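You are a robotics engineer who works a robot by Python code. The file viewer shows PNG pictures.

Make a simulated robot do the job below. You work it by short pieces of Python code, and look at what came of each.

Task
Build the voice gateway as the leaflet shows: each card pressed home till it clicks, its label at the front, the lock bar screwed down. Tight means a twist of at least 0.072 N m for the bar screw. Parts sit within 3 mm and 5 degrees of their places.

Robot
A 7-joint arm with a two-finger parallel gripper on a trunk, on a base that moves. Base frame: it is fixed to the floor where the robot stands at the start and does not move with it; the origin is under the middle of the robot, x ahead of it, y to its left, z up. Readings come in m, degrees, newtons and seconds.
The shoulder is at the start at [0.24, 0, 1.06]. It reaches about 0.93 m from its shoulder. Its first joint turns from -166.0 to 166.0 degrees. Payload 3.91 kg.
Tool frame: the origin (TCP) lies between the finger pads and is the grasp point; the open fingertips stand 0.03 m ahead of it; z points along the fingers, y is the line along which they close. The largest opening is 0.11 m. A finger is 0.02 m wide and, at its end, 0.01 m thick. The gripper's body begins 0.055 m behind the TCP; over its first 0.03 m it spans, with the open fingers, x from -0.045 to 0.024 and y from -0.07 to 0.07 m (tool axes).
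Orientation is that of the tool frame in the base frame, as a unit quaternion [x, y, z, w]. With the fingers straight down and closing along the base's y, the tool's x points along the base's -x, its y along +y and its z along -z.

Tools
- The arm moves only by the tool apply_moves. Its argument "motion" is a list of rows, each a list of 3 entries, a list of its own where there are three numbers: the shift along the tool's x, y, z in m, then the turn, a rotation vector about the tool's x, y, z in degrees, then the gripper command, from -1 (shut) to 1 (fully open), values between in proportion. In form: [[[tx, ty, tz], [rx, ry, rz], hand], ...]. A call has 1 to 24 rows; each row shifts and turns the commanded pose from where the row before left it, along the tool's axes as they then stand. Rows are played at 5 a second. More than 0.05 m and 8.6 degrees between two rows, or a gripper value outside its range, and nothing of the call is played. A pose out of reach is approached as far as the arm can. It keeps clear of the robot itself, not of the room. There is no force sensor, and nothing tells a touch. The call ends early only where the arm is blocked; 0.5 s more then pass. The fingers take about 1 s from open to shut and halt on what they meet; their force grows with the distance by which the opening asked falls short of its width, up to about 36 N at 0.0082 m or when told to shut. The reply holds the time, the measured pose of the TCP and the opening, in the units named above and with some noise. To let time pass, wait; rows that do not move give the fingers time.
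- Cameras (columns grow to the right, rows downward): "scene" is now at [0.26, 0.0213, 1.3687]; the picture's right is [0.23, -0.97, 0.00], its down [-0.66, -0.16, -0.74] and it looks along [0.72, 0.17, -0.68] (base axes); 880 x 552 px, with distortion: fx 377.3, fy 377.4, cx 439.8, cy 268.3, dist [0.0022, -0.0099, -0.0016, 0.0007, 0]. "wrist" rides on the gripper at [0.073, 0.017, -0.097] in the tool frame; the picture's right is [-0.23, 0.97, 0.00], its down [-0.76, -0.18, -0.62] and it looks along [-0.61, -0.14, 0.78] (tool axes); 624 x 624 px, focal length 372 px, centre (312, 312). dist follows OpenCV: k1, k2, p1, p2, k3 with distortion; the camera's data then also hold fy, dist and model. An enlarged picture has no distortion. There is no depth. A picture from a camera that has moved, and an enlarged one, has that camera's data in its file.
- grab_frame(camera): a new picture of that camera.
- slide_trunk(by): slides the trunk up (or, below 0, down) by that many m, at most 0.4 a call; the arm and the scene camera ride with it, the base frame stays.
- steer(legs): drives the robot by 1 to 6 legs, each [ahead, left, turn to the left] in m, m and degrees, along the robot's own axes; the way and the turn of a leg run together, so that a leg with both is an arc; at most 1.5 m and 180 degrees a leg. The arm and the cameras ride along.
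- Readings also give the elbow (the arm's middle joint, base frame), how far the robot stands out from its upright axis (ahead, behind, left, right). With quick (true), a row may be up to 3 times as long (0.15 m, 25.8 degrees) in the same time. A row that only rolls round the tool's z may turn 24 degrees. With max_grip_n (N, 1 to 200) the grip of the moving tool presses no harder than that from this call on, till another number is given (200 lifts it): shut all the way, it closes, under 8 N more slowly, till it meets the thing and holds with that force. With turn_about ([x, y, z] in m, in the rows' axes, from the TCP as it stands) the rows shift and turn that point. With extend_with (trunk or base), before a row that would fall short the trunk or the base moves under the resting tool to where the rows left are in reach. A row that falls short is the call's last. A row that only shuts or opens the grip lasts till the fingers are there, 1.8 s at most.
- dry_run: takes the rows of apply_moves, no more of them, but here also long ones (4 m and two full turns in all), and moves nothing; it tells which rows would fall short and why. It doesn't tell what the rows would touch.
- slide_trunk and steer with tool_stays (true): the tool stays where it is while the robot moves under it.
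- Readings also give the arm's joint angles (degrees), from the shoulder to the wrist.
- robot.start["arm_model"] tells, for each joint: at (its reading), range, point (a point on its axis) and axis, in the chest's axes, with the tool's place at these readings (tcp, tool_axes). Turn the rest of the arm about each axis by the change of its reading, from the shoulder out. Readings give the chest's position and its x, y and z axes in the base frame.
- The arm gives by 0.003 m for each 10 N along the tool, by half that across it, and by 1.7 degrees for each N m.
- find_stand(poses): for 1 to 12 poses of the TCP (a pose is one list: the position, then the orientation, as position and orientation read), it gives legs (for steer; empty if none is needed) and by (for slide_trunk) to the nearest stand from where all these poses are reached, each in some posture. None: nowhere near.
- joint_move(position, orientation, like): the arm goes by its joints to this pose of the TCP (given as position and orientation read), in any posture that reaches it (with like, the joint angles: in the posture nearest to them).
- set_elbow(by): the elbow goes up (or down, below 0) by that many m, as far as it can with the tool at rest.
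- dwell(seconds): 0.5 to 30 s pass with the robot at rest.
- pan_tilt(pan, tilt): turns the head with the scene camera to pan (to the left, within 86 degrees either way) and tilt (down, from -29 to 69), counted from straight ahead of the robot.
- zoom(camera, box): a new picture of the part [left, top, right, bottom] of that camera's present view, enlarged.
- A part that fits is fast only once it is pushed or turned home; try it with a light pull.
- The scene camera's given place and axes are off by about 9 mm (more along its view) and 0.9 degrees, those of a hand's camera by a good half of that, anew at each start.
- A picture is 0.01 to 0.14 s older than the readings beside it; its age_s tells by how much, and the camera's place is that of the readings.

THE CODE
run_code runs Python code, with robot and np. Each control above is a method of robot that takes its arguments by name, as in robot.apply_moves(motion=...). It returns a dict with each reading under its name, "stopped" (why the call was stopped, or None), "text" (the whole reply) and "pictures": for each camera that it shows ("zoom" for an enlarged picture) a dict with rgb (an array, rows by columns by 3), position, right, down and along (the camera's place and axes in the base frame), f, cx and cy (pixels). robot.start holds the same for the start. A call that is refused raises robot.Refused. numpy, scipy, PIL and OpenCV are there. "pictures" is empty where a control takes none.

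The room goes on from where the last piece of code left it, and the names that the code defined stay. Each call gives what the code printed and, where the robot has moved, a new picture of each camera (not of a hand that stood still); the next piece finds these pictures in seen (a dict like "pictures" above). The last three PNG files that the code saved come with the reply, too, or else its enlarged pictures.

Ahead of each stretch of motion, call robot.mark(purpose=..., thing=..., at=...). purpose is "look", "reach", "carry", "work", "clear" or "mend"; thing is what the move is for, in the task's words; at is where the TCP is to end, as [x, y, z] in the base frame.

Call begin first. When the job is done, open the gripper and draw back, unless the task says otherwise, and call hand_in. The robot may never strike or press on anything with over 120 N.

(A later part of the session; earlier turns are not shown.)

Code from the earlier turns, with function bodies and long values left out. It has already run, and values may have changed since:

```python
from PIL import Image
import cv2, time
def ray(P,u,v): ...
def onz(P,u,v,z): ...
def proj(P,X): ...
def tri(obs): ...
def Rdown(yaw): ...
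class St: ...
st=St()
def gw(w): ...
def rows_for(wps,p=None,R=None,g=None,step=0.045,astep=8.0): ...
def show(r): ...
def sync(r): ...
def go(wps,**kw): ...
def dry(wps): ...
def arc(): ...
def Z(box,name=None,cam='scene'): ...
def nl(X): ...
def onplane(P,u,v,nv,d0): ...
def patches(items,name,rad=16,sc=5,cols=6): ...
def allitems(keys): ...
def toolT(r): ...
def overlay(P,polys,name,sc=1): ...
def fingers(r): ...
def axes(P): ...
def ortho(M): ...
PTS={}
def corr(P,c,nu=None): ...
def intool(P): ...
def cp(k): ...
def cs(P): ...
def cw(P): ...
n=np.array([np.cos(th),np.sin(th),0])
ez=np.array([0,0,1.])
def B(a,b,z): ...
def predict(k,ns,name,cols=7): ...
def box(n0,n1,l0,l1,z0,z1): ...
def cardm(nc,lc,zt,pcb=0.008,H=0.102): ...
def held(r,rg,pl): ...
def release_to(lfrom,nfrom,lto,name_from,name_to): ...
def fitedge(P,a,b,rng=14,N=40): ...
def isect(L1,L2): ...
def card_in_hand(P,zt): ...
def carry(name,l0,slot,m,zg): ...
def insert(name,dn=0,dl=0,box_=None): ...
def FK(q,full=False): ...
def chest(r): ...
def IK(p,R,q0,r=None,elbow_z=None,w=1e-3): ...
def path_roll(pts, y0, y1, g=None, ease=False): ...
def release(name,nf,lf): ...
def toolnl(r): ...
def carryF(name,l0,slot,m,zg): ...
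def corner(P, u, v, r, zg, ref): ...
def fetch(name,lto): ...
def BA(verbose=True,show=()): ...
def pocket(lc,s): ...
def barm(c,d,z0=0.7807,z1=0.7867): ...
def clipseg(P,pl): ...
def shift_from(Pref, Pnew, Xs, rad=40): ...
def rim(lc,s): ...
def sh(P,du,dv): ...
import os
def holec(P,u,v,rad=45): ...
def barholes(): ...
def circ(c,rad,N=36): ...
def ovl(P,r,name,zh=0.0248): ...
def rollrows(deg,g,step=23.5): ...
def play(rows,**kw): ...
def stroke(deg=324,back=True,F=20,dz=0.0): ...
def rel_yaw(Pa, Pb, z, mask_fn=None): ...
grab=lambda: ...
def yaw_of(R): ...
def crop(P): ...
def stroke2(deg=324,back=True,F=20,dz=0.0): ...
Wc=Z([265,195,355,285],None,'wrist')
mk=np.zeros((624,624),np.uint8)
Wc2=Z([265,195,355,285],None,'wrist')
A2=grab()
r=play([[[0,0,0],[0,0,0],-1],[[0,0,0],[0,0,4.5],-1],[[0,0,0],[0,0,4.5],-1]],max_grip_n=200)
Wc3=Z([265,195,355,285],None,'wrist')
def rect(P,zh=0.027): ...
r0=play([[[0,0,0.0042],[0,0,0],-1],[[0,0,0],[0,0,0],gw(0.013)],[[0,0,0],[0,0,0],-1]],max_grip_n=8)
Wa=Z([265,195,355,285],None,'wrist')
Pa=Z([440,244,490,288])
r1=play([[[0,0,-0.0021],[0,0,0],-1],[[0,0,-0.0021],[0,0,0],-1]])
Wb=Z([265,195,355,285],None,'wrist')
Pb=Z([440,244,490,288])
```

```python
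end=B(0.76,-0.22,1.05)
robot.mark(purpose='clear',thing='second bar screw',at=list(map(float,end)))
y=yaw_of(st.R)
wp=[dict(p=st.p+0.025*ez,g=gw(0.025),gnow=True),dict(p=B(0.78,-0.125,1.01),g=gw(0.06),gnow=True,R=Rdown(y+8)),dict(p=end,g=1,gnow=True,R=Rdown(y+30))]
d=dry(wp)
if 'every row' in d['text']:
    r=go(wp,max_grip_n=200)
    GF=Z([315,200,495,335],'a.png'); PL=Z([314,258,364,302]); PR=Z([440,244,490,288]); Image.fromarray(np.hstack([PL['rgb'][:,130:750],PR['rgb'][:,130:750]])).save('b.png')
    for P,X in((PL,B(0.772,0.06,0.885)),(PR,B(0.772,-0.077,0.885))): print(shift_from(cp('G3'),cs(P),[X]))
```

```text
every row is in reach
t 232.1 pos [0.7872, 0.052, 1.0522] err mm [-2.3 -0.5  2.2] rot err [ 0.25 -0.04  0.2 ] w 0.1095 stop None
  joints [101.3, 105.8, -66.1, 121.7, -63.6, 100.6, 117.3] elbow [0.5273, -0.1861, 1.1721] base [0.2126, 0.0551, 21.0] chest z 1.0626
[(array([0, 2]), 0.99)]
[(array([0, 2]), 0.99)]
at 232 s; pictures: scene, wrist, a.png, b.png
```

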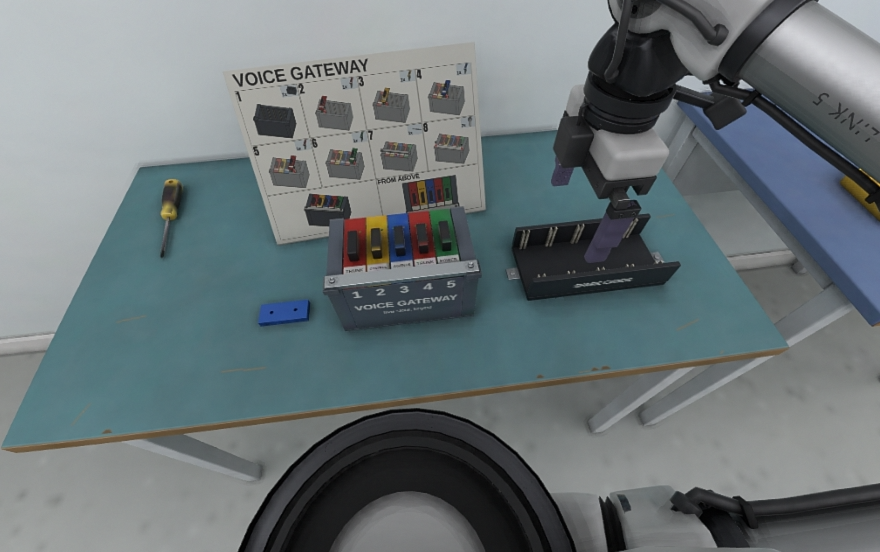

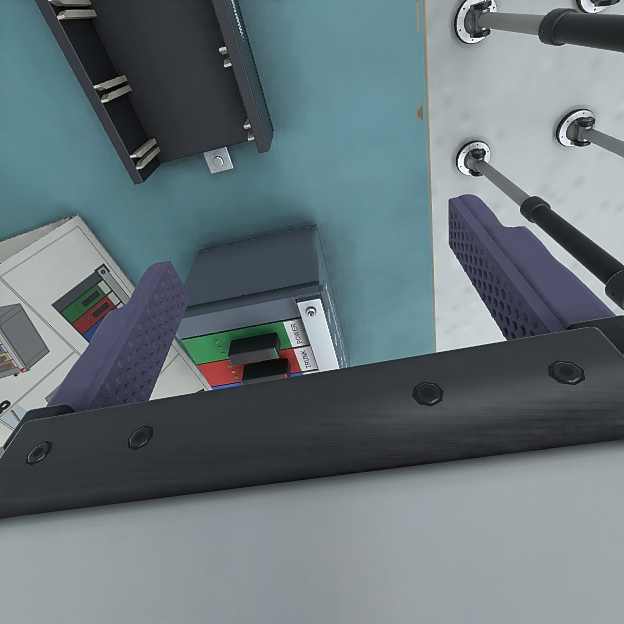

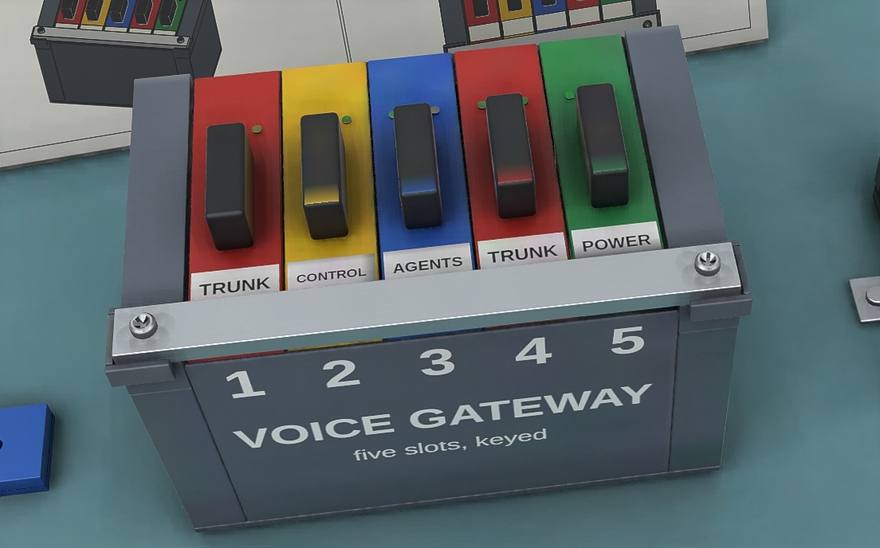

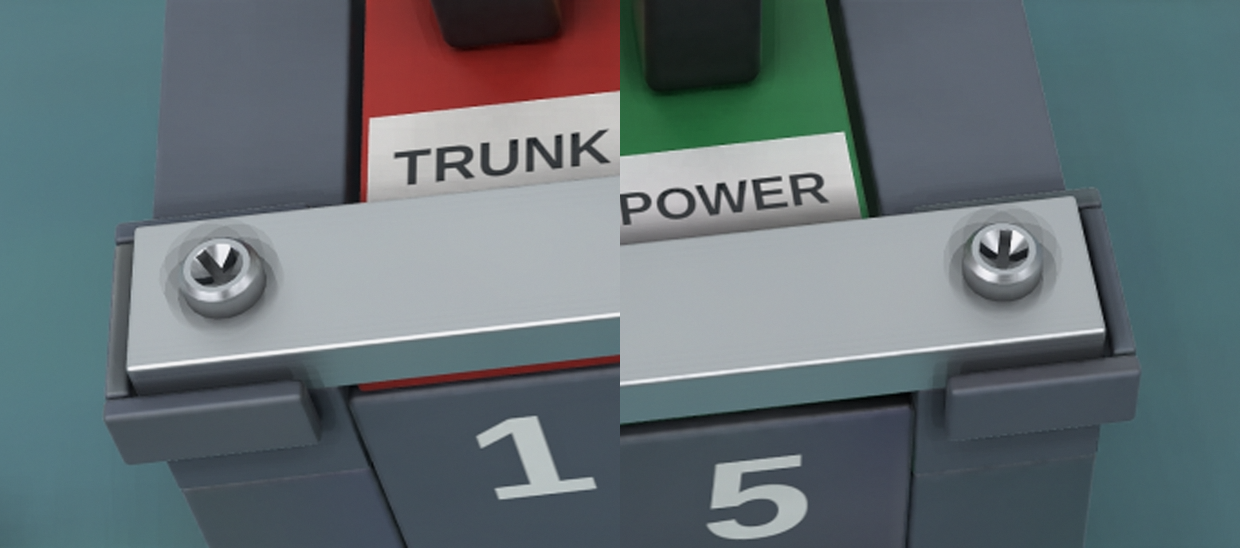

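```python
ims=[]
for P,k,uv in((PL,'hL',(347,265)),(PR,'hR',(513,246))):
    Q=sh(cs(P),0,2); h=PTS[k]
    print(k,'head top z',nl(onplane(Q,*uv,n,nl(h)[0])))
    overlay(Q,[circ([h[0],h[1],0.9193],0.0036),circ([h[0],h[1],0.9153],0.0046)],'t.png',4)
    ims.append(np.array(Image.open('t.png').crop((uv[0]*4-300,uv[1]*4-250,uv[0]*4+300,uv[1]*4+350))))
os.remove('t.png'); Image.fromarray(np.hstack(ims)).save('a.png')
```

```text
hL head top z [0.7827 0.0877 0.9196]
hR head top z [ 0.7828 -0.1065  0.9198]
at 232 s; pictures: a.png
```

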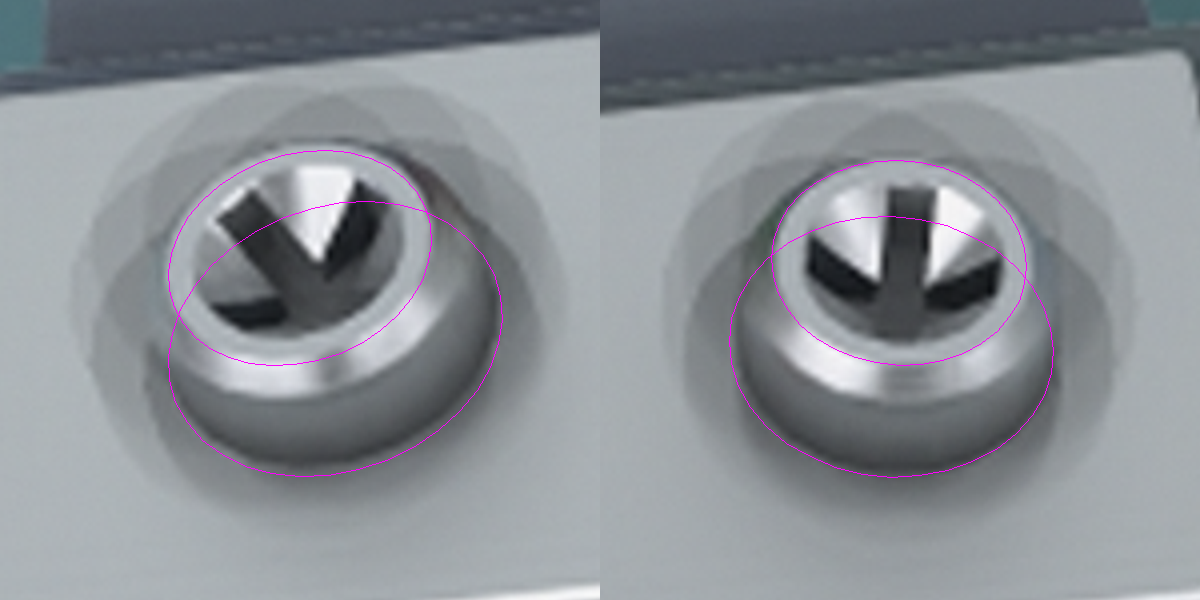

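Request:
hand_in()

```text
Handed in.
```

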